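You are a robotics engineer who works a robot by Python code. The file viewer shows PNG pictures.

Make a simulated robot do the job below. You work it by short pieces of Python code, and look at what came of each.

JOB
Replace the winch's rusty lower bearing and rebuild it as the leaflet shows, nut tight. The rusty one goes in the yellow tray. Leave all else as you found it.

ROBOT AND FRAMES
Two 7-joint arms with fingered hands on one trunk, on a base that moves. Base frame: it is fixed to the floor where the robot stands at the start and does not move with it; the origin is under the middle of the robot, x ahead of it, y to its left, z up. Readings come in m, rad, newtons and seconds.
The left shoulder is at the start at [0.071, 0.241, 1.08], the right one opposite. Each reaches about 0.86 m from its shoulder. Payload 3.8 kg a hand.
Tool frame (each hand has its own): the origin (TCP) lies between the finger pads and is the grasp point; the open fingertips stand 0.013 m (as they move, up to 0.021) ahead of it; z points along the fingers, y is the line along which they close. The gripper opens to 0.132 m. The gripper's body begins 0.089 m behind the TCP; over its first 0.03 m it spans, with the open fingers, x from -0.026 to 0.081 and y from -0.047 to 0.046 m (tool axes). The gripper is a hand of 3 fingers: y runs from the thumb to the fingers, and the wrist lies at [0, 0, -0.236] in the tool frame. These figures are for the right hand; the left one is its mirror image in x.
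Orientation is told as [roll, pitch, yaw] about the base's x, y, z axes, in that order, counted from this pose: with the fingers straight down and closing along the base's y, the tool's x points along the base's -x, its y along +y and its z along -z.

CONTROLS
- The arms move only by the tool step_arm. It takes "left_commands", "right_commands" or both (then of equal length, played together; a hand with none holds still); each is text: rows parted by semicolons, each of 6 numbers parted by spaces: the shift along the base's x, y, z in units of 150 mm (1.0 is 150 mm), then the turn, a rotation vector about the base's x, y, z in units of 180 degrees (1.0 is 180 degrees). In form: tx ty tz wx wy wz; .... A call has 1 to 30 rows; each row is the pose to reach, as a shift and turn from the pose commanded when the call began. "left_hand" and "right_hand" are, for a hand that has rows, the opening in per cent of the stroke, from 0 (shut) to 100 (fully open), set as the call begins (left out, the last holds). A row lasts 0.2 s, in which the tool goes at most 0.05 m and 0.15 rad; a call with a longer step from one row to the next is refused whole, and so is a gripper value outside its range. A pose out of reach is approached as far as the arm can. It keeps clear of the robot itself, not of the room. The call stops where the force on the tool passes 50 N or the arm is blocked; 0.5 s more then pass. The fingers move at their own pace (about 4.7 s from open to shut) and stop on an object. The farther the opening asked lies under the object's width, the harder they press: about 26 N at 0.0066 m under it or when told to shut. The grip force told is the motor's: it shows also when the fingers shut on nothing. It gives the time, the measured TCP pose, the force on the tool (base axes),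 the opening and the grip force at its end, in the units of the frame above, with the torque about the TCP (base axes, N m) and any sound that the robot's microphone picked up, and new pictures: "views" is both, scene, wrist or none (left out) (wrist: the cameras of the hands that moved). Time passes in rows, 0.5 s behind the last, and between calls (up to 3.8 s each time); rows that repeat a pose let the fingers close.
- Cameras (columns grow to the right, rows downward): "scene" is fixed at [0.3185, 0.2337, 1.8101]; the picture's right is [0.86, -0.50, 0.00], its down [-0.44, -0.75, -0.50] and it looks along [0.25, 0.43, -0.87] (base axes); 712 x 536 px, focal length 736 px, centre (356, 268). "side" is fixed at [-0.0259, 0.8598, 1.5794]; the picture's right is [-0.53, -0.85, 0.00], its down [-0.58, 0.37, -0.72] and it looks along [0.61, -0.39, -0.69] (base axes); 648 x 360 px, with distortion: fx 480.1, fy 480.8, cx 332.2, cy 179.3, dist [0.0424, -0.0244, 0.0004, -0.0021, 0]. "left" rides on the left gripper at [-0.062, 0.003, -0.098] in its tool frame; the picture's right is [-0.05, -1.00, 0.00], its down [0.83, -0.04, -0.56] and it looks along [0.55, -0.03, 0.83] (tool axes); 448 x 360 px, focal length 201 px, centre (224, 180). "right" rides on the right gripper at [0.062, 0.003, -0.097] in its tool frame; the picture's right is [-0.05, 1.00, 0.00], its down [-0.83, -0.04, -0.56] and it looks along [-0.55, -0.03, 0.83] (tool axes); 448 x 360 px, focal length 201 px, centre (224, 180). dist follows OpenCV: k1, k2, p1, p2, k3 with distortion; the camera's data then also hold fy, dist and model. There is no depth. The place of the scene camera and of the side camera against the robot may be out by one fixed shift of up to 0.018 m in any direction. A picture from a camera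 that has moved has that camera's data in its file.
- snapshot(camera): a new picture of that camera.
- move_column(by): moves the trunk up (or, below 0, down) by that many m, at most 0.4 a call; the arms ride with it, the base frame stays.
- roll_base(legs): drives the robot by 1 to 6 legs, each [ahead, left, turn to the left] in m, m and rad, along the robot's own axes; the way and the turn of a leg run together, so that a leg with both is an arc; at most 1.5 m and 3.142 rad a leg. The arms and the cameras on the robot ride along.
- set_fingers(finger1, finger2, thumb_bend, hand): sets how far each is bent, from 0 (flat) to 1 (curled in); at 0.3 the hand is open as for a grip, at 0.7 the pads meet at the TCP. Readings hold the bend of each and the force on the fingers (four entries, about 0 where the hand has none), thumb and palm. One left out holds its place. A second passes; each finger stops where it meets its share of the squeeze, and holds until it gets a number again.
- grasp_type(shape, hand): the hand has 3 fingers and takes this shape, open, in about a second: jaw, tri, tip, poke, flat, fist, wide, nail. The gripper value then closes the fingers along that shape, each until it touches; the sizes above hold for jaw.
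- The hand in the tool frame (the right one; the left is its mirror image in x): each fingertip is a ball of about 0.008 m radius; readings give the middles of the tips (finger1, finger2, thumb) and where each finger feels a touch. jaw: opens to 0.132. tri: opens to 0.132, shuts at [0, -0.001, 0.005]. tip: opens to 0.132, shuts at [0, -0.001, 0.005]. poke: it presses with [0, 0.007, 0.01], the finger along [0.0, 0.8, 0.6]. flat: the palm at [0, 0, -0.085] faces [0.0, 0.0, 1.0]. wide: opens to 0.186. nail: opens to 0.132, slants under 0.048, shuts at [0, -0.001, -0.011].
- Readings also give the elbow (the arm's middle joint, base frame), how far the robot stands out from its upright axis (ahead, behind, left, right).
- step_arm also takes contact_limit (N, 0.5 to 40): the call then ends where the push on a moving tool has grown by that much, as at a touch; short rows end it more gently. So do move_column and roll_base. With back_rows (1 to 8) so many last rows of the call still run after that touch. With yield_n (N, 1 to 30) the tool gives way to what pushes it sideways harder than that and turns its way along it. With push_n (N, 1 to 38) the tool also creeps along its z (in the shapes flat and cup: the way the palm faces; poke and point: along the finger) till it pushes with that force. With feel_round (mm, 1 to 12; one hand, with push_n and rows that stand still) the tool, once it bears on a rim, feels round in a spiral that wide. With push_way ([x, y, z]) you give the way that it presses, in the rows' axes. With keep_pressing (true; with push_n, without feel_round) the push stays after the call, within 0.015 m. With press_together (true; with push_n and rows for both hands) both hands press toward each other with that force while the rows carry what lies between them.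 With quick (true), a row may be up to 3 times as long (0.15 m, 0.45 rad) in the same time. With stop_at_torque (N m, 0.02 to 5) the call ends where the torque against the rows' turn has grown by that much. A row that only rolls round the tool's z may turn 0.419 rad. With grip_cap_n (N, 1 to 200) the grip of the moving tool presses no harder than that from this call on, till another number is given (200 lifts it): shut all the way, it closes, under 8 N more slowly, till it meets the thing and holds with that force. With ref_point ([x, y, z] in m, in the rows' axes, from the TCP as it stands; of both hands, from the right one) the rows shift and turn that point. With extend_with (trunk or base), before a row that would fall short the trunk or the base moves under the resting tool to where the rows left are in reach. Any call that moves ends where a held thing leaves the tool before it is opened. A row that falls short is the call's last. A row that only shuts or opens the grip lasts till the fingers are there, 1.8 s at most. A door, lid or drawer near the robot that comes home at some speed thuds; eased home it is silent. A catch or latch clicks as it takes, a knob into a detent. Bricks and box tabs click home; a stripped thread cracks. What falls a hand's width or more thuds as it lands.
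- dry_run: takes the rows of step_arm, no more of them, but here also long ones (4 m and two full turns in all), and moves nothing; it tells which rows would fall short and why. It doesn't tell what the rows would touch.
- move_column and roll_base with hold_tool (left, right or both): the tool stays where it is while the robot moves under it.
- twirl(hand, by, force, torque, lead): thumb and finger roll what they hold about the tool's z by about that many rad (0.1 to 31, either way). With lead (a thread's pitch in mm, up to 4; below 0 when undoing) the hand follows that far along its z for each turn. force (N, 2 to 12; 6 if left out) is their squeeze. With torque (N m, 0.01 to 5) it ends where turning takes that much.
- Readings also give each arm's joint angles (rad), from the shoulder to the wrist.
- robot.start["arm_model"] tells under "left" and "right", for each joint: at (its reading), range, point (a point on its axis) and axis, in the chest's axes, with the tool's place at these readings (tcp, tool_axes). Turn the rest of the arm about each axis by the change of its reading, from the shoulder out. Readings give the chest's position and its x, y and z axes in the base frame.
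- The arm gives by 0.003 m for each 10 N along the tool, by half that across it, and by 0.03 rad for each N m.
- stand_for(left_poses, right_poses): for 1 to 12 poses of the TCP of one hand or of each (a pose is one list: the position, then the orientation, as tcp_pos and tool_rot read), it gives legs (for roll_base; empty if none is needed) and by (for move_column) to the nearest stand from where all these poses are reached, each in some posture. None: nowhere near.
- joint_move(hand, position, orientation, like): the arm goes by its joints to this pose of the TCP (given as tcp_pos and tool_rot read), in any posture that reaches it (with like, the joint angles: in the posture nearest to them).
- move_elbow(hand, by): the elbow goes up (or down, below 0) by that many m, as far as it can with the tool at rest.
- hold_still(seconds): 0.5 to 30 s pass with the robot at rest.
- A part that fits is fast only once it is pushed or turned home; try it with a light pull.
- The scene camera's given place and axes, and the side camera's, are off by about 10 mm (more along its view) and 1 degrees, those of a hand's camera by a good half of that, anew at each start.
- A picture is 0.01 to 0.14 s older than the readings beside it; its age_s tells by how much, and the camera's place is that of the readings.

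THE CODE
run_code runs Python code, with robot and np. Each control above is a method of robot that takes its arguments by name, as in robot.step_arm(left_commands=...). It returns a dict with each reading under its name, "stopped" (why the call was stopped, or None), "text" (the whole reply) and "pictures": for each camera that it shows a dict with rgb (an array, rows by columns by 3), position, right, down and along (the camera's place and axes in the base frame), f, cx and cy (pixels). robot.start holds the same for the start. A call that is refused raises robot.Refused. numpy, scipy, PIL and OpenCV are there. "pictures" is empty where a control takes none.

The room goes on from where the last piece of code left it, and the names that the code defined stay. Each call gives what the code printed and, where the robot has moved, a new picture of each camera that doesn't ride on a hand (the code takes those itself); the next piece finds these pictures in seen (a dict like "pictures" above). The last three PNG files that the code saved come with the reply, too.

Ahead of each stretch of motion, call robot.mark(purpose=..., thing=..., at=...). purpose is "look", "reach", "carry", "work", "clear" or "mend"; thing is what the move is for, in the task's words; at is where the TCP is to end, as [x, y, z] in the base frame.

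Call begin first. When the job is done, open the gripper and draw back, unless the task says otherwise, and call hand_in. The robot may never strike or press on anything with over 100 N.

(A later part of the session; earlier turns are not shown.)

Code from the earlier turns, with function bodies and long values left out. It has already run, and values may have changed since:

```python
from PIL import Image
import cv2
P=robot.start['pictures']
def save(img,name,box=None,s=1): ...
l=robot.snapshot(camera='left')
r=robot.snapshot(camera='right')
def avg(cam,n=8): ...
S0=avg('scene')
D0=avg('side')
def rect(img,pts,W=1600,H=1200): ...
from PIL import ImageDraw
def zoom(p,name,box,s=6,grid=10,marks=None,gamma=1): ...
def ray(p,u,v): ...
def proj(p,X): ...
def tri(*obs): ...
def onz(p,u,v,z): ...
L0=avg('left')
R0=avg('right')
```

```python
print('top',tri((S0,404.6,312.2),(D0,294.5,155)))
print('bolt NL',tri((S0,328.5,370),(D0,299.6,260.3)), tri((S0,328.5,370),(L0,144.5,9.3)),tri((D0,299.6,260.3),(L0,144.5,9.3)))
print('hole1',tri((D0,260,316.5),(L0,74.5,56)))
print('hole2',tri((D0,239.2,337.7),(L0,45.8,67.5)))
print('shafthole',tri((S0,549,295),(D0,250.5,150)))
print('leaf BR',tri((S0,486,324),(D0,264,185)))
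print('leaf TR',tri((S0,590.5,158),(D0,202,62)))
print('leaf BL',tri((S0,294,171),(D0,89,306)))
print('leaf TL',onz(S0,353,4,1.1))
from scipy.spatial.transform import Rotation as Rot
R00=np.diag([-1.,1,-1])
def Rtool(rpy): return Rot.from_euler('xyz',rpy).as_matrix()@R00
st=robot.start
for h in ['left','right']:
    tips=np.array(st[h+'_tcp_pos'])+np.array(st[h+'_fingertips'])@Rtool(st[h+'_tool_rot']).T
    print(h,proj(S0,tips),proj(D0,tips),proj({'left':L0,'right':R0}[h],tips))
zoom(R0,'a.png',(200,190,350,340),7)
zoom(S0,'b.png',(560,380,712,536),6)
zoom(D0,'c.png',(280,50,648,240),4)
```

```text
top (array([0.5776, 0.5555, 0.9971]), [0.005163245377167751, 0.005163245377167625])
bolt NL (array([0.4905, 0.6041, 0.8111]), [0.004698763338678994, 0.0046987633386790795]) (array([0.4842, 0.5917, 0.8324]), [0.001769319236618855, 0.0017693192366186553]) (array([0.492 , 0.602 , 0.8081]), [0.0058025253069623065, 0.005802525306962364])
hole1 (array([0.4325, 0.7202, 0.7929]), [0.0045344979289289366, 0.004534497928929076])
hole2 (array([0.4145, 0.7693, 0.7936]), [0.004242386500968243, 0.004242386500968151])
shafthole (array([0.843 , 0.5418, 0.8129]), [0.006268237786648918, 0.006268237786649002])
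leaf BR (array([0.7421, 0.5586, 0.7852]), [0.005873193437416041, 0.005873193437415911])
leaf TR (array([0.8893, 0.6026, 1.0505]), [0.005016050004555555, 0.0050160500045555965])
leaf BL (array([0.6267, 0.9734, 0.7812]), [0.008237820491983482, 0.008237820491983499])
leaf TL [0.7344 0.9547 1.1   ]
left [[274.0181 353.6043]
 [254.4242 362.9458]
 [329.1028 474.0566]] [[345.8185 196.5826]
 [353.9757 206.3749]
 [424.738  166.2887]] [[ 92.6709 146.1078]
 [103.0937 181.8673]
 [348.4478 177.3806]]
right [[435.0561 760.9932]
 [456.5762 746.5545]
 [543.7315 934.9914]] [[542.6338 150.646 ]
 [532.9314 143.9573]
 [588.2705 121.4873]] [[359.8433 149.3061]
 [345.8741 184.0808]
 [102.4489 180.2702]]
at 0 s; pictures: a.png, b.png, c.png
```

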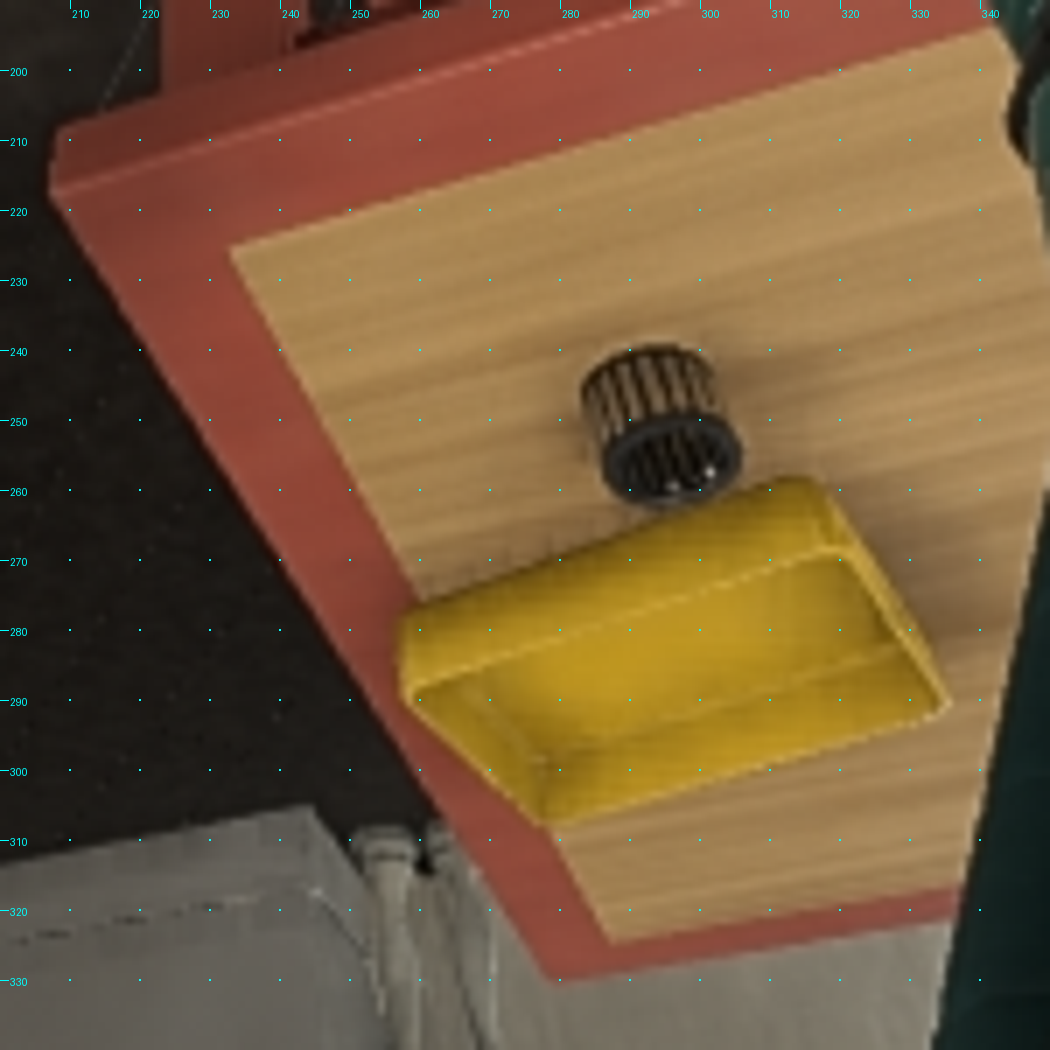

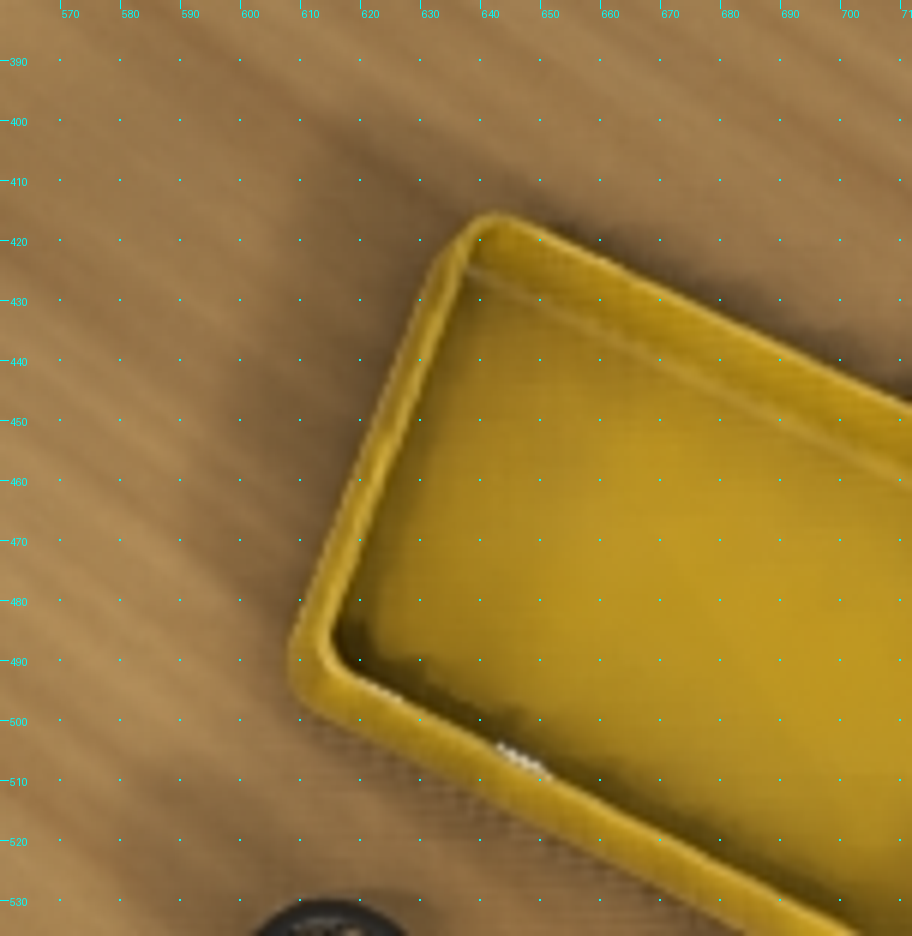

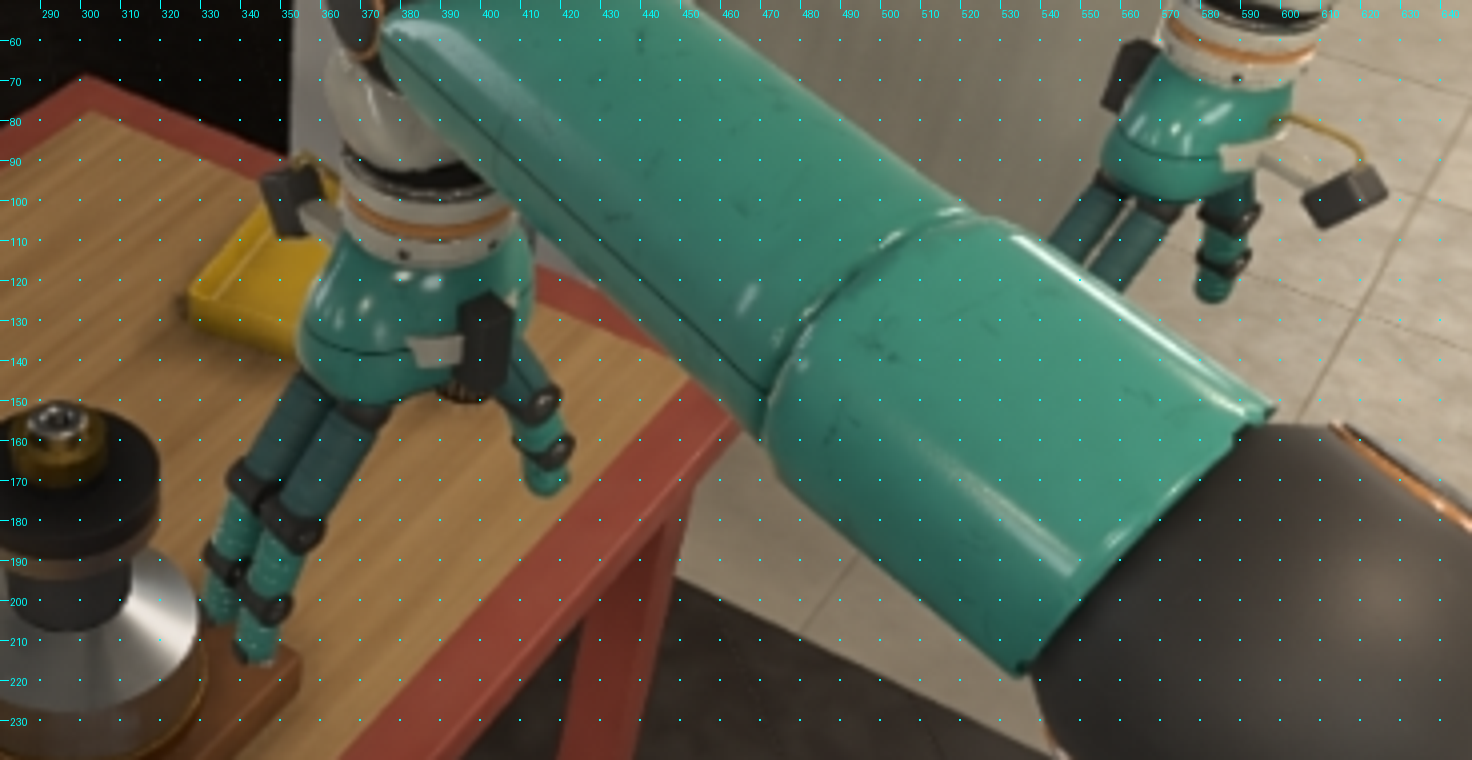

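```python
zt=0.785
for n,(p,u,v,z) in dict(NLc=(S0,91,263,zt),Nedge=(S0,413,535,zt),FLc=(S0,329,61,zt),Fedge=(S0,711,290,zt),NRc=(R0,207,217.5,zt),FRc=(R0,278,330.5,zt),FRc2=(D0,301.5,68.5,zt),NedgeR=(R0,298,190,zt),NedgeL=(L0,0,144,zt),NedgeL2=(L0,230,67,zt),
   brg=(R0,296,255.5,zt+.04),tray1=(R0,257,289,zt+.035),tray2=(R0,320,268,zt+.035),tray3=(R0,335,291,zt+.035),tray4=(R0,277,308,zt+.035),tray2s=(S0,613,491,zt+.035),tray3s=(S0,640,415,zt+.035),
   rack1=(S0,133,250,zt+.01),rack2=(S0,153,233,zt+.01),
   b1=(S0,412,436.5,.812),b2=(S0,467.7,367.5,.812),b3=(S0,328.5,370,.812)).items():
    print(n,onz(p,u,v,z))
W=[0.578,0.555]
print(robot.stand_for(left_poses=[W+[1.18,0,0,0.28],W+[0.86,0,0,0.28],[0.52,0.78,0.8,0,0,0.28]],right_poses=[[0.68,0.24,0.81,0,0,0.28],[0.8,0.25,0.84,0,0,0.28],W+[1.06,0,0,0.6],W+[0.86,0,0,0.6]])['text'])
print(robot.stand_for(left_poses=[W+[1.18,0,0,0.28],W+[0.86,0,0,0.28],[0.52,0.78,0.8,0,0,0.28],[0.68,0.24,0.81,0,0,0.],[0.8,0.25,0.84,0,0,0.]])['text'])
```

```text
NLc [0.2504 0.964  0.785 ]
Nedge [0.4738 0.3496 0.785 ]
FLc [0.7998 1.161  0.785 ]
Fedge [1.078  0.4241 0.785 ]
NRc [0.5956 0.0237 0.785 ]
FRc [1.1719 0.2252 0.785 ]
FRc2 [1.1589 0.2251 0.785 ]
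NedgeR [0.534  0.2015 0.785 ]
NedgeL [0.2729 0.9181 0.785 ]
NedgeL2 [0.4265 0.4818 0.785 ]
brg [0.6763 0.2065 0.825 ]
tray1 [0.815  0.1307 0.82  ]
tray2 [0.7324 0.2701 0.82  ]
tray3 [0.8354 0.3295 0.82  ]
tray4 [0.9187 0.1904 0.82  ]
tray2s [0.7264 0.2594 0.82  ]
tray3s [0.8267 0.321  0.82  ]
rack1 [0.318  0.9459 0.795 ]
rack2 [0.3584 0.9599 0.795 ]
b1 [0.5383 0.4569 0.812 ]
b2 [0.6627 0.5023 0.812 ]
b3 [0.4865 0.6006 0.812 ]
legs: [[0.15, 0.375, 0.0], [0.0, 0.0, 0.262]]
by: 0.0
legs: [[0.225, 0.075, 0.0]]
by: 0.0
at 0 s; pictures: scene, side
```

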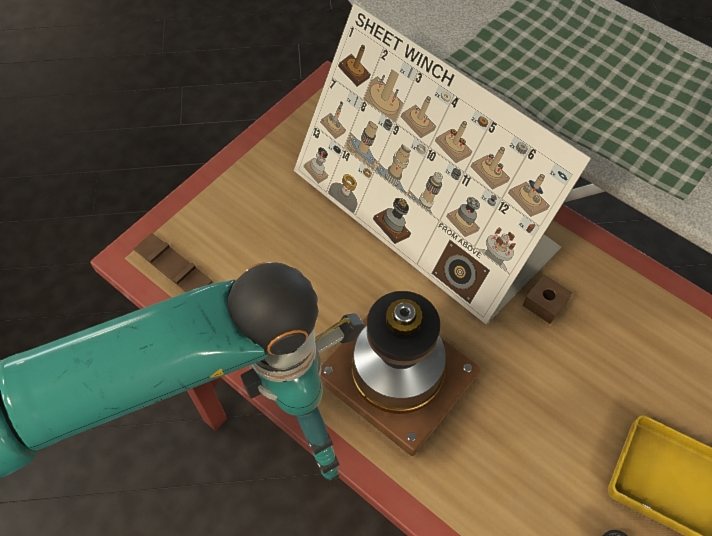

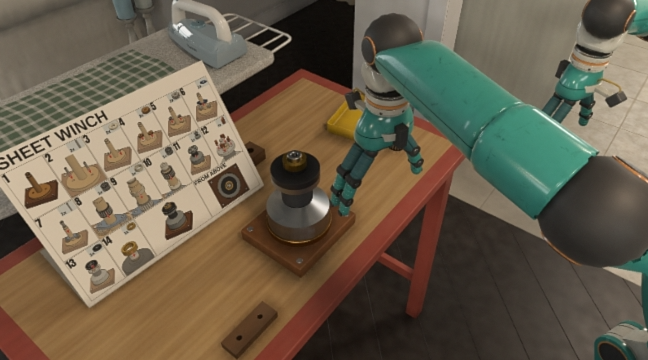

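```python
print(onz(L0,286,120,0.03),onz(L0,322,121,0.03),onz(L0,280,151,0.03))
print(robot.start['stands out'])
zoom(L0,'a.png',(260,100,448,360),4,gamma=0.8)
AM=robot.start['arm_model']
def fk(h,q,full=False):
    m=AM[h]; T=np.eye(4); pts=[]
    for i in range(7):
        a=np.array(m['axis'][i]);a/=np.linalg.norm(a);p=np.array(m['point'][i])
        pts.append((T@np.r_[p,1])[:3])
        R=Rot.from_rotvec(a*(q[i]-m['at'][i])).as_matrix()
        Ti=np.eye(4);Ti[:3,:3]=R;Ti[:3,3]=p-R@p;T=T@Ti
    pos=(T@np.r_[m['tcp'],1])[:3]; R=T[:3,:3]@np.array(m['tool_axes']).T
    return (pos,R,pts) if full else (pos,R)
C0=np.array(st['chest position']);CA0=np.array(st['chest axes']).T
for h in ['left','right']:
    p,R,pts=fk(h,st[h+'_joint angles'],True); print(C0+CA0@p, CA0@R); print(np.array([C0+CA0@x for x in pts]))
TH=0.351; TO=np.array([0.423,0.494]); TU=np.array([np.cos(TH),np.sin(TH)]); TV=np.array([-np.sin(TH),np.cos(TH)])
def T2B(u,v): return TO+u*TU+v*TV
def B2T(p): return np.array([(np.array(p[:2])-TO)@TU,(np.array(p[:2])-TO)@TV])
```

```text
[0.1279 0.1289 0.03  ] [ 0.1329 -0.0734  0.03  ] [-0.0617  0.1231  0.03  ]
[0.479, 0.28, 0.575, 0.302]
[0.3916 0.4903 1.0504] [[-1.      0.0009 -0.0011]
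 [ 0.001   1.     -0.0007]
 [ 0.0011 -0.0006 -1.    ]]
[[0.0549 0.1738 1.0813]
 [0.0709 0.2409 1.0805]
 [0.0689 0.3198 1.1365]
 [0.0936 0.5031 1.2691]
 [0.191  0.5153 1.2864]
 [0.3919 0.4906 1.2867]
 [0.3918 0.4905 1.2317]]
[0.3647 0.0718 0.9914] [[-1.      0.0013 -0.0006]
 [ 0.0013  1.     -0.0004]
 [ 0.0006 -0.0004 -1.    ]]
[[ 0.0549 -0.174   1.0813]
 [ 0.0834 -0.2341  1.0996]
 [ 0.1798 -0.2351  1.1071]
 [ 0.4043 -0.2094  1.1341]
 [ 0.4111 -0.1155  1.1669]
 [ 0.3648  0.0719  1.2277]
 [ 0.3648  0.0719  1.1727]]
at 0 s; pictures: a.png
```

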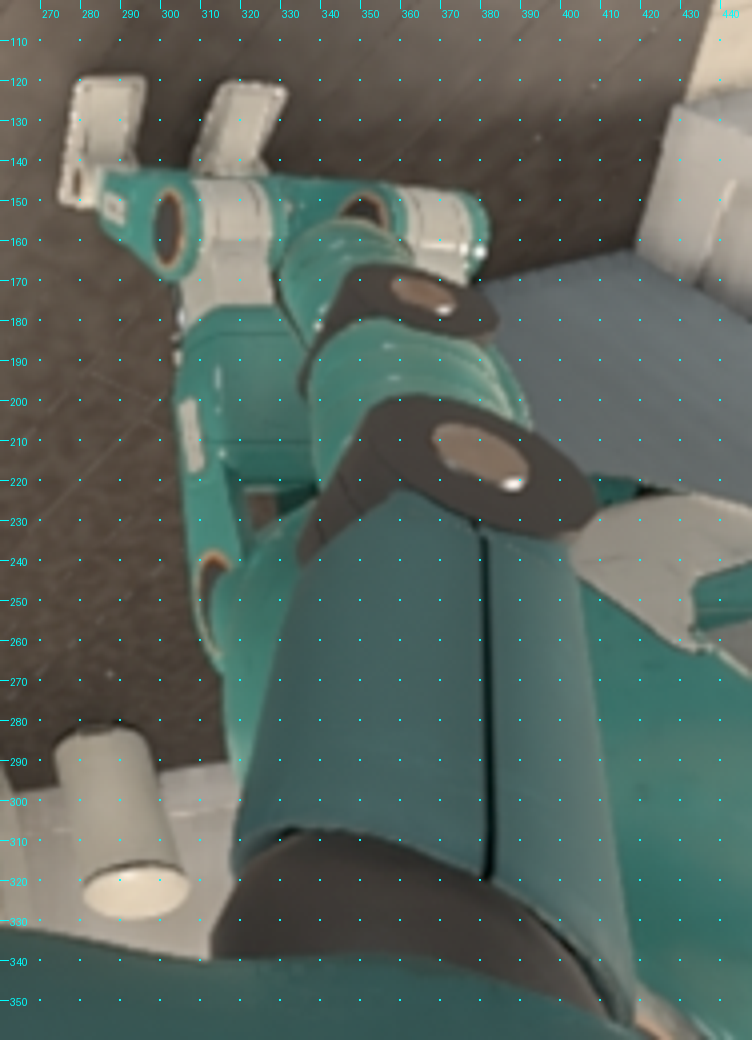

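```python
from scipy.optimize import least_squares
o,d=ray(L0,316,143); print('knee',o+d*(0.11-o[1])/d[1])
def ik(h,pos,R,C,CA,q0):
    pl=CA.T@(np.array(pos)-C); Rl=CA.T@R
    rg=np.array(AM[h]['range']); q0=np.clip(q0,rg[:,0]+1e-3,rg[:,1]-1e-3)
    def f(q):
        p,Rq=fk(h,q); return np.r_[(p-pl)*10,Rot.from_matrix(Rq@Rl.T).as_rotvec(),0.01*(q-q0)]
    s=least_squares(f,q0,bounds=(rg[:,0],rg[:,1]))
    return s.x,np.linalg.norm(s.fun[:3])/10,np.linalg.norm(s.fun[3:6])
def Rz(a): return Rot.from_euler('z',a).as_matrix()
bp=T2B(-0.33,-0.04); print(bp)
for dz in [0,0.08]:
    C=np.r_[bp,0]+Rz(TH)@(C0+[-0.02*(dz>0),0,dz]); CA=Rz(TH)@CA0
    for h,u,v,z,yaw in [('left',.167,.004,.985,0),('left',.167,.004,1.18,0),('left',.215,.2,1.18,0),('left',.215,.2,.92,0),('left',.22,.37,.79,0),('right',.167,.004,.87,0),('right',.167,.004,1.05,0),('right',.287,-.37,.83,0),('right',.139,-.357,.81,0),('right',.12,-.18,.8,0)]:
        q,e1,e2=ik(h,np.r_[T2B(u,v),z],Rtool([0,0,TH+yaw]),C,CA,np.array(st[h+'_joint angles']))
        el=C+CA@fk(h,q,True)[2][3]
        print(dz,h,u,v,z,q.round(2),round(e1,4),round(e2,3),B2T(el).round(2),el[2].round(2))
```

```text
knee [0.1515 0.11   0.4012]
[0.1269 0.343 ]
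0 left 0.167 0.004 0.985 [ 1.95  0.74 -0.95  1.61 -1.51  1.91 -0.25] 0.0 0.0 [0.07 0.27] 1.12
0 left 0.167 0.004 1.18 [-0.46  2.57  1.57  1.62 -0.96  1.27 -0.52] 0.0242 0.554 [-0.08  0.36] 1.28
0 left 0.215 0.2 1.18 [-0.54  2.57  1.57  1.18 -1.12  1.78 -0.96] 0.0097 0.221 [-0.07  0.36] 1.27
0 left 0.215 0.2 0.92 [-1.02  2.57  1.55  1.48 -1.3   1.44 -0.84] 0.0015 0.035 [-0.03  0.38] 1.18
0 left 0.22 0.37 0.79 [ 1.25  1.3  -0.77  1.44 -1.71  1.54 -1.17] 0.0 0.0 [-0.07  0.46] 1.04
0 right 0.167 0.004 0.87 [ 1.89  0.5  -1.16  1.47  1.48 -1.68 -0.21] 0.0 0.0 [ 0.08 -0.28] 1.08
0 right 0.167 0.004 1.05 [ 2.17  0.5  -0.98  1.29  1.67 -1.95 -0.26] 0.0 0.0 [ 0.07 -0.25] 1.17
0 right 0.287 -0.37 0.83 [ 1.63  1.12 -1.09  1.21  1.51 -1.56 -1.11] 0.0 0.0 [ 0.01 -0.48] 1.07
0 right 0.139 -0.357 0.81 [ 1.46  1.48 -1.12  1.94  1.55 -1.4  -0.74] 0.0 0.0 [-0.08 -0.55] 1.1
0 right 0.12 -0.18 0.8 [ 1.57  1.03 -1.13  2.    1.41 -1.56 -0.26] 0.0 0.0 [ 0.01 -0.46] 1.04
0.08 left 0.167 0.004 0.985 [-1.06  2.57  1.57  1.91 -1.45  0.85 -0.39] 0.0288 0.519 [-0.05  0.39] 1.25
0.08 left 0.167 0.004 1.18 [-0.63  2.57  1.57  1.71 -1.07  1.16 -0.5 ] 0.0237 0.523 [-0.08  0.37] 1.33
0.08 left 0.215 0.2 1.18 [-0.7   2.57  1.57  1.26 -1.17  1.66 -0.95] 0.0073 0.17 [-0.07  0.37] 1.32
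0.08 left 0.215 0.2 0.92 [-1.15  2.57  1.49  1.51 -1.38  1.16 -0.84] 0.0062 0.135 [-0.05  0.39] 1.23
0.08 left 0.22 0.37 0.79 [ 1.23  1.16 -0.86  1.24 -1.78  1.4  -1.25] 0.0 0.0 [-0.07  0.43] 1.08
0.08 right 0.167 0.004 0.87 [ 1.8   0.45 -1.25  1.35  1.4  -1.55 -0.3 ] 0.0 0.0 [ 0.05 -0.27] 1.12
0.08 right 0.167 0.004 1.05 [ 2.05  0.5  -1.06  1.32  1.58 -1.83 -0.29] 0.0 0.0 [ 0.06 -0.26] 1.21
0.08 right 0.287 -0.37 0.83 [ 1.57  0.98 -1.15  1.    1.48 -1.41 -1.21] 0.0 0.0 [ 0.   -0.45] 1.12
0.08 right 0.139 -0.357 0.81 [ 1.38  1.34 -1.2   1.79  1.44 -1.27 -0.78] 0.0 0.0 [-0.08 -0.54] 1.14
0.08 right 0.12 -0.18 0.8 [ 1.51  0.96 -1.26  1.84  1.29 -1.41 -0.34] 0.0 0.0 [-0.   -0.45] 1.09
at 0 s; pictures: none, as the robot has not moved
```

```python
qL=np.array([1.9,0.8,-1.0,1.5,-1.5,1.7,-0.3]); qR=np.array([1.9,0.6,-1.0,1.5,1.5,-1.7,-0.3])
for dz in [0,0.085]:
    C=np.r_[bp,0]+Rz(TH)@(C0+[-0.02*(dz>0),0,dz]); CA=Rz(TH)@CA0
    for h,u,v,z,yaw in [('left',.167,.004,.985,0),('left',.167,.004,1.18,0),('left',.215,.2,1.18,0),('left',.215,.2,.92,0),('left',.22,.37,.79,0)]:
        q,e1,e2=ik(h,np.r_[T2B(u,v),z],Rtool([0,0,TH+yaw]),C,CA,qL)
        el=C+CA@fk(h,q,True)[2][3]
        print(dz,h,u,v,z,q.round(2),round(e1,4),round(e2,3),B2T(el).round(2),el[2].round(2))
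last=dict(robot.start)
def upd(r,hands=('left','right'),show=True):
    global last
    if 'left_tcp_pos' in r or 'right_tcp_pos' in r: last.update(r)
    if show:
        print('t',r.get('time'),'stopped:',r['stopped'])
        std=set(robot.start.keys())
        for k in r:
            if k not in std: print('  ',k,':',r[k])
        for h in hands:
            print(' ',h,'pos',r[h+'_tcp_pos'],'rot',r[h+'_tool_rot'],'F',r[h+'_contact_force'],'M',r[h+'_moment'],'w',r[h+'_width'],'g',r[h+'_grip_force'])
            print('     ff',r[h+'_finger forces'],'tips',r[h+'_fingertips'],'q',r[h+'_joint angles'])
    return r
def cur(h): return np.array(last[h+'_tcp_pos']),Rtool(last[h+'_tool_rot'])
def asR(o):
    if np.isscalar(o): return Rtool([0,0,o])
    o=np.array(o); return o if o.shape==(3,3) else Rtool(o)
def dense(h,wps,blend=0.03):
    p0,Rs=cur(h)
    X=[np.r_[p0,0,0,0]]
    for w in wps:
        X.append(np.r_[w[0],Rot.from_matrix(asR(w[1])@Rs.T).as_rotvec() if w[1] is not None else X[-1][3:]])
    X=np.array(X); out=[X[0]]
    def line(a,b): return [a+(b-a)*t for t in np.linspace(0,1,60)[1:]]
    for i in range(1,len(X)-1):
        bl=wps[i-1][2] if len(wps[i-1])>2 else blend
        l1=np.linalg.norm(X[i,:3]-X[i-1,:3])+1e-9;l2=np.linalg.norm(X[i+1,:3]-X[i,:3])+1e-9
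        a=X[i]+(X[i-1]-X[i])*min(.5,bl/l1); b=X[i]+(X[i+1]-X[i])*min(.5,bl/l2)
        out+=line(out[-1],a); out+=[(1-t)**2*a+2*t*(1-t)*X[i]+t*t*b for t in np.linspace(0,1,30)[1:]]
    out+=line(out[-1],X[-1]); out=np.array(out); out[:,:3]-=p0
    return out
def plan(h,wps,v=0.04,w=0.13,n=None,blend=0.03,vf=None):
    D=dense(h,wps,blend); d=np.diff(D,axis=0)
    vv=v if vf is None else np.array([vf(x[:3]+cur(h)[0]) for x in D[1:]])
    c=np.r_[0,np.cumsum(np.maximum(np.linalg.norm(d[:,:3],axis=1)/vv,np.linalg.norm(d[:,3:],axis=1)/w)+1e-9)]
    N=max(2,int(np.ceil(c[-1]+1.8)),n or 0)
    wt=np.ones(N)
    if N>=4: wt[0]=wt[-1]=0.35; wt[1]=wt[-2]=0.75
    s=np.cumsum(wt)/wt.sum()*c[-1]
    return np.array([np.interp(s,c,D[:,k]) for k in range(6)]).T
def txt(rows): return '; '.join(' '.join('%.5f'%x for x in np.r_[r[:3]/0.15,r[3:]/np.pi]) for r in np.array(rows,float))
def run(h,rows,g=None,show=True,**kw):
    a={h+'_commands':txt(rows)}
    if g is not None: a[h+'_hand']=float(g)
    return upd(robot.step_arm(**a,**kw),(h,),show)
def go(h,wps,g=None,v=0.04,w=0.13,n=None,blend=0.03,hold=0,vf=None,**kw):
    rows=plan(h,wps,v,w,n,blend,vf)
    if hold: rows=np.vstack([rows]+[rows[-1]]*hold)
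    return run(h,rows,g,**kw)
def go2(wl,wr,gl=None,gr=None,v=0.04,w=0.13,n=0,**kw):
    N=max(len(plan('left',wl,v,w)),len(plan('right',wr,v,w)),n)
    a=dict(left_commands=txt(plan('left',wl,v,w,N)),right_commands=txt(plan('right',wr,v,w,N)))
    if gl is not None:a['left_hand']=float(gl)
    if gr is not None:a['right_hand']=float(gr)
    return upd(robot.step_arm(**a,**kw))
def pc(wd): return 100*wd/0.132
# emulate the future stand in the present frame
def emu(u,v,z): return np.r_[(Rz(-TH)[:2,:2]@(T2B(u,v)-bp)),z]
for dz in [0,0.085]:
    p0=cur('left')[0]
    rows=[np.r_[emu(*x)-[0,0,dz]-p0,0,0,0] for x in [(.167,.004,1.06),(.167,.004,.94),(.167,.004,1.1),(.167,.004,1.15),(.167,.004,1.19),(.215,.2,1.19),(.215,.2,.9),(.22,.37,.79)]]
    print(robot.dry_run(left_commands=txt(rows))['text'])
```

```text
0 left 0.167 0.004 0.985 [ 2.    0.77 -1.03  1.62 -1.46  1.85 -0.26] 0.0 0.0 [0.07 0.27] 1.14
0 left 0.167 0.004 1.18 [ 2.5   0.75 -1.23  1.16 -1.15  2.01 -0.47] 0.0 0.0 [0.02 0.23] 1.28
0 left 0.215 0.2 1.18 [ 2.52  1.1  -1.48  1.12 -1.16  2.01 -0.94] 0.0 0.0 [-0.01  0.33] 1.28
0 left 0.215 0.2 0.92 [ 1.74  1.18 -1.02  1.64 -1.53  1.73 -0.71] 0.0 0.0 [0.  0.4] 1.11
0 left 0.22 0.37 0.79 [ 1.44  1.38 -1.1   1.45 -1.57  1.4  -1.16] 0.0 0.0 [-0.06  0.46] 1.08
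0.085 left 0.167 0.004 0.985 [ 1.87  0.74 -1.11  1.6  -1.59  1.72 -0.32] 0.0 0.0 [0.05 0.27] 1.18
0.085 left 0.167 0.004 1.18 [ 2.21  0.72 -1.    1.32 -1.38  2.01 -0.39] 0.0 0.0 [0.04 0.24] 1.29
0.085 left 0.215 0.2 1.18 [ 2.15  1.1  -1.09  1.27 -1.39  2.01 -0.85] 0.0 0.0 [-0.    0.36] 1.29
0.085 left 0.215 0.2 0.92 [ 1.63  1.11 -1.1   1.56 -1.63  1.57 -0.76] 0.0 0.0 [-0.01  0.39] 1.16
0.085 left 0.22 0.37 0.79 [ 1.36  1.21 -1.14  1.24 -1.63  1.27 -1.24] 0.0 0.0 [-0.06  0.44] 1.12
every row is in reach
left fingertips at the last pose, as now bent (base frame): [[0.562, 0.485, 0.785], [0.538, 0.485, 0.785], [0.55, 0.336, 0.786]]
every row is in reach
left fingertips at the last pose, as now bent (base frame): [[0.562, 0.485, 0.7], [0.538, 0.485, 0.7], [0.55, 0.336, 0.701]]
at 0 s; pictures: scene, side
```

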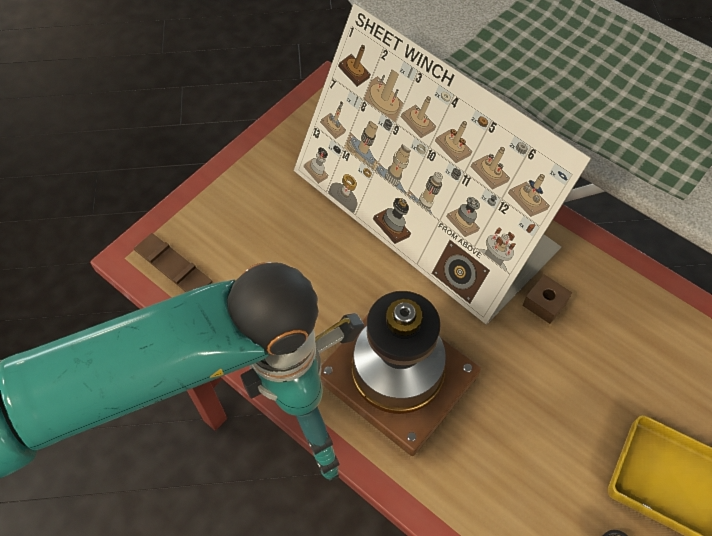

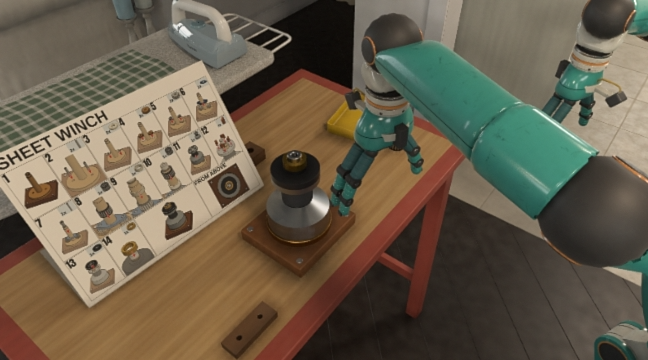

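```python
robot.mark(purpose='reach',thing='winch',at=[0.326,0.938,1.11])
r=upd(robot.move_column(by=0.06)); print(r['chest position'],r['chest axes'])
S1=avg('scene',3);D1=avg('side',3);L1=avg('left',3);R1=avg('right',3);st1=dict(last)
r=upd(robot.roll_base(legs=[[0.186,0.317,0.35]])); print(r['robot x, y, heading'],r['chest position'],r['chest axes'])
S2=avg('scene',4);D2=avg('side',4);L2=avg('left',4);R2=avg('right',4);st2=dict(last)
print(S2['position'],D2['position'])
save(L2['rgb'],'l.png',None,2);save(R2['rgb'],'r.png',None,3)
```

```text
t 1.3 stopped: None
  left pos [0.3933, 0.4905, 1.1085] rot [0.0, 0.004, 0.002] F [-0.4, 0.2, 0.4] M [-0.02, 0.01, 0.0] w 0.1319 g 0.0
     ff [0.0, 0.0, 0.0, 0.0, 0.0, 0.1] tips [[-0.0122, 0.0732, 0.0047], [0.0118, 0.0742, 0.0047], [0.0002, -0.0754, 0.0037]] q [0.141, 2.169, 0.164, 1.571, -0.984, 1.58, -1.436]
  right pos [0.3651, 0.073, 1.0493] rot [0.0, 0.006, 0.0] F [0.3, 0.2, 0.6] M [0.01, 0.07, 0.01] w 0.1317 g 0.1
     ff [0.0, 0.0, 0.0, 0.0, 0.0, 0.0] tips [[0.0117, 0.0742, 0.005], [-0.012, 0.0734, 0.0054], [-0.0001, -0.0749, 0.0039]] q [1.829, 0.377, -0.916, 1.698, 1.63, -1.932, 0.143]
[0.0105, -0.0001, 1.155] [[0.9647, -0.0002, -0.2632], [0.0001, 1.0, -0.0003], [0.2632, 0.0003, 0.9647]]
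t 4.7 stopped: None
  left pos [0.3055, 0.9393, 1.1096] rot [0.001, -0.003, 0.381] F [0.2, 0.0, -0.6] M [-0.01, -0.02, 0.01] w 0.1319 g 0.1
     ff [0.1, 0.1, 0.1, 0.1, 0.0, 0.1] tips [[-0.0122, 0.0732, 0.0047], [0.0118, 0.0742, 0.0047], [0.0002, -0.0754, 0.0037]] q [0.148, 2.168, 0.162, 1.571, -0.988, 1.581, -1.435]
  right pos [0.436, 0.5389, 1.0521] rot [0.001, 0.002, 0.379] F [0.4, -0.1, 0.8] M [-0.01, -0.01, -0.02] w 0.1317 g 0.1
     ff [0.1, 0.1, 0.0, 0.0, 0.1, 0.0] tips [[0.0117, 0.0742, 0.005], [-0.012, 0.0734, 0.0054], [-0.0001, -0.0749, 0.0039]] q [1.831, 0.377, -0.916, 1.702, 1.63, -1.932, 0.143]
[0.1203, 0.3404, 0.377] [0.1304, 0.3403, 1.1552] [[0.897, 0.3558, -0.2622], [-0.3686, 0.9296, 0.0003], [0.2438, 0.0963, 0.965]]
[0.3185 0.2337 1.8101] [-0.0259  0.8598  1.5794]
at 5 s; pictures: scene, side, l.png, r.png
```

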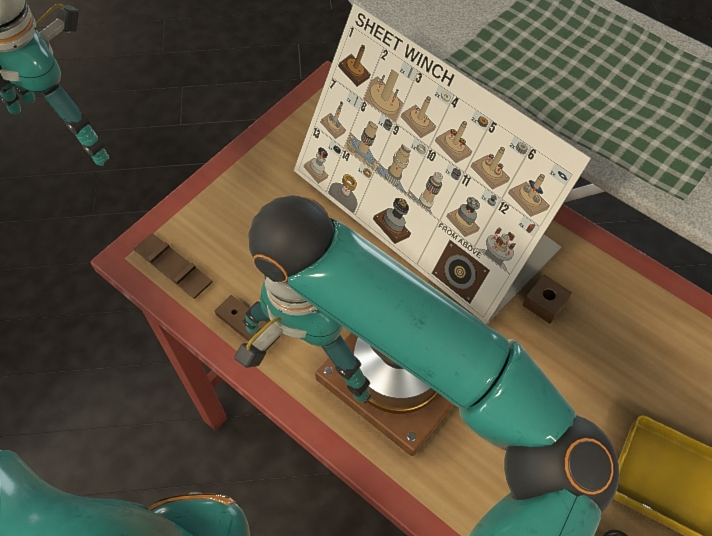

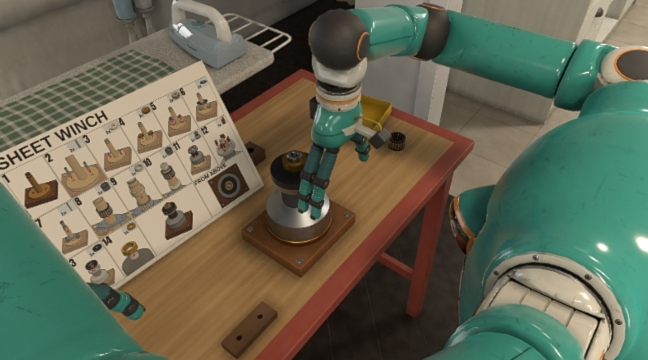

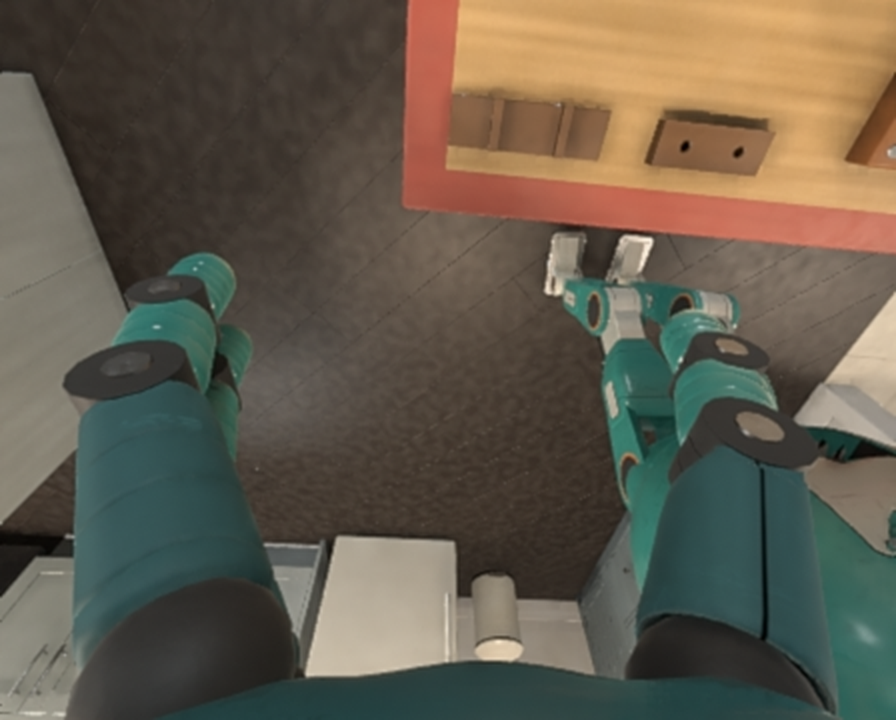

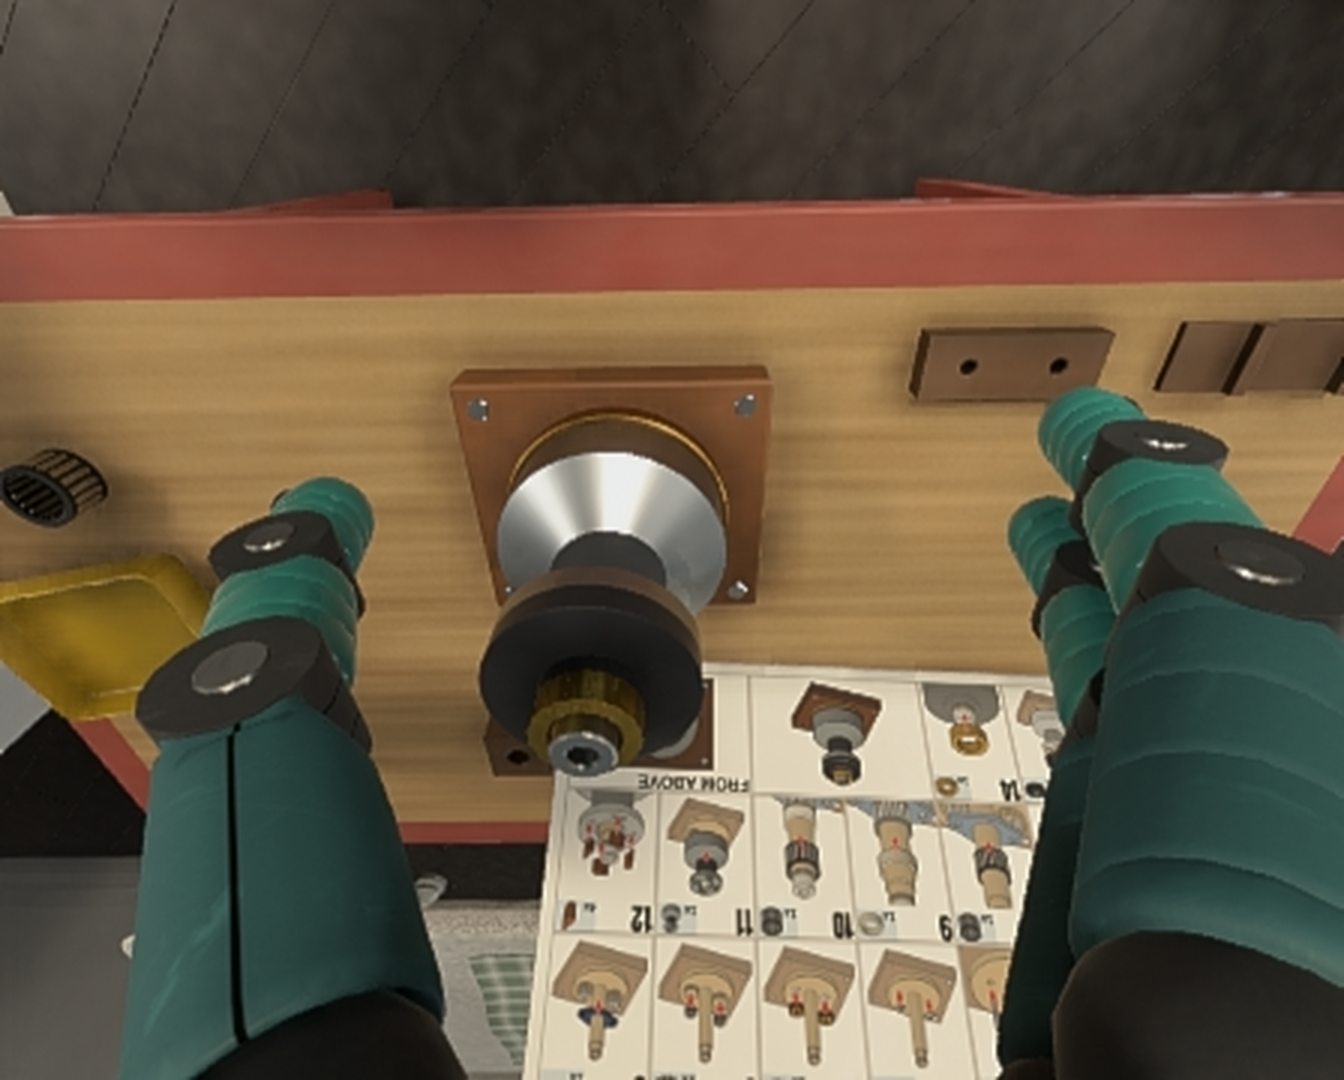

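```python
PIC=dict(S0=S0,D0=D0,L0=L0,R0=R0,S1=S1,D1=D1,L1=L1,R1=R1,S2=S2,D2=D2,L2=L2,R2=R2)
ST={'0':robot.start,'1':st1,'2':st2}
def montage(items,name,r=12,s=10,cols=6,gamma=0.8):
    n=len(items);rows=(n+cols-1)//cols;w=2*r*s
    M=Image.new('RGB',(cols*(w+4),rows*(w+4)))
    for i,(lab,pn,u,v) in enumerate(items):
        A=np.float32([[s,0,(0.5-u+r)*s-0.5],[0,s,(0.5-v+r)*s-0.5]])
        im=cv2.warpAffine(PIC[pn]['rgb'],A,(w,w),flags=cv2.INTER_CUBIC)
        im=Image.fromarray((255*(im/255.)**gamma).astype(np.uint8));d=ImageDraw.Draw(im)
        c=w//2
        d.line([(c-8,c),(c+8,c)],fill=(0,255,255));d.line([(c,c-8),(c,c+8)],fill=(0,255,255))
        d.text((2,2),f'{lab} {pn} {u:.1f},{v:.1f}',fill=(255,255,0))
        M.paste(im,((i%cols)*(w+4),(i//cols)*(w+4)))
    M.save(name)
def blob(pn,u,v,r=6,mode='dark'):
    img=PIC[pn]['rgb'].astype(float)
    for _ in range(3):
        x0,y0=max(0,int(round(u-r))),max(0,int(round(v-r)));P=img[y0:int(round(v+r)),x0:int(round(u+r))]
        g=-P.sum(2) if mode=='dark' else (P[...,2]-P[...,0])/(P.sum(2)+30)
        bg=np.median(np.r_[g[0],g[-1],g[:,0],g[:,-1]]); w=np.clip((g-bg)/(g.max()-bg)-0.35,0,0.3)
        yy,xx=np.mgrid[:P.shape[0],:P.shape[1]]
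        u,v=x0+.5+(w*xx).sum()/w.sum(),y0+.5+(w*yy).sum()/w.sum()
    return u,v
OBS=[]
for lab,pn,u,v,r in [('h1','D2',260,316.5,6),('h2','D2',239.2,337.7,6),('h1','L0',74.5,56,7),('h2','L0',45.8,67.5,7),('h1','L2',369,76,6),('h2','L2',342.5,73,6),('h1','R2',322.7,122,6),('h2','R2',353,122,6),('h2','S2',234.5,312,6),('sh','S2',549,295,10),('sh','R2',172.7,252,6)]:
    OBS.append((lab,pn,*blob(pn,u,v,r)))
for lab,pn,u,v,r in [('b3','S0',328.5,370,6),('b1','S0',412,436.5,7),('b2','S0',467.7,367.5,7),('b3','D0',299.6,260.3,6),('b4','D0',250,229,5),('b1','D2',346,214,5),('b3','L0',144.5,9.3,9),('b1','R2',159.5,136.5,6),('b3','R2',248.5,135,6),('b4','R2',246,196.5,4)]:
    OBS.append((lab,pn,*blob(pn,u,v,r,'grey')))
OBS+=[('top','S0',404.6,312.2),('top','D0',294.5,155),('top','R2',194.3,251.2),('cNL','S2',125,258),('cNL','L2',223.3,85),('cNR','R0',232.7,225.3),('cNR','D2',455,143),('cFR','R0',287,325),('cFR','D2',302.5,77.5),('lBR','S2',486,324),('lBR','D2',264,185),('lBL','S2',294,171),('lBL','D0',89,306),('nb','R0',296,255.5),('nb','R2',12.5,165),('nb','D2',398,137)]
montage(OBS,'a.png',cols=7,r=10)
zoom(R2,'b.png',(140,115,270,265),8,gamma=0.7)
```

```text
at 5 s; pictures: a.png, b.png
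```

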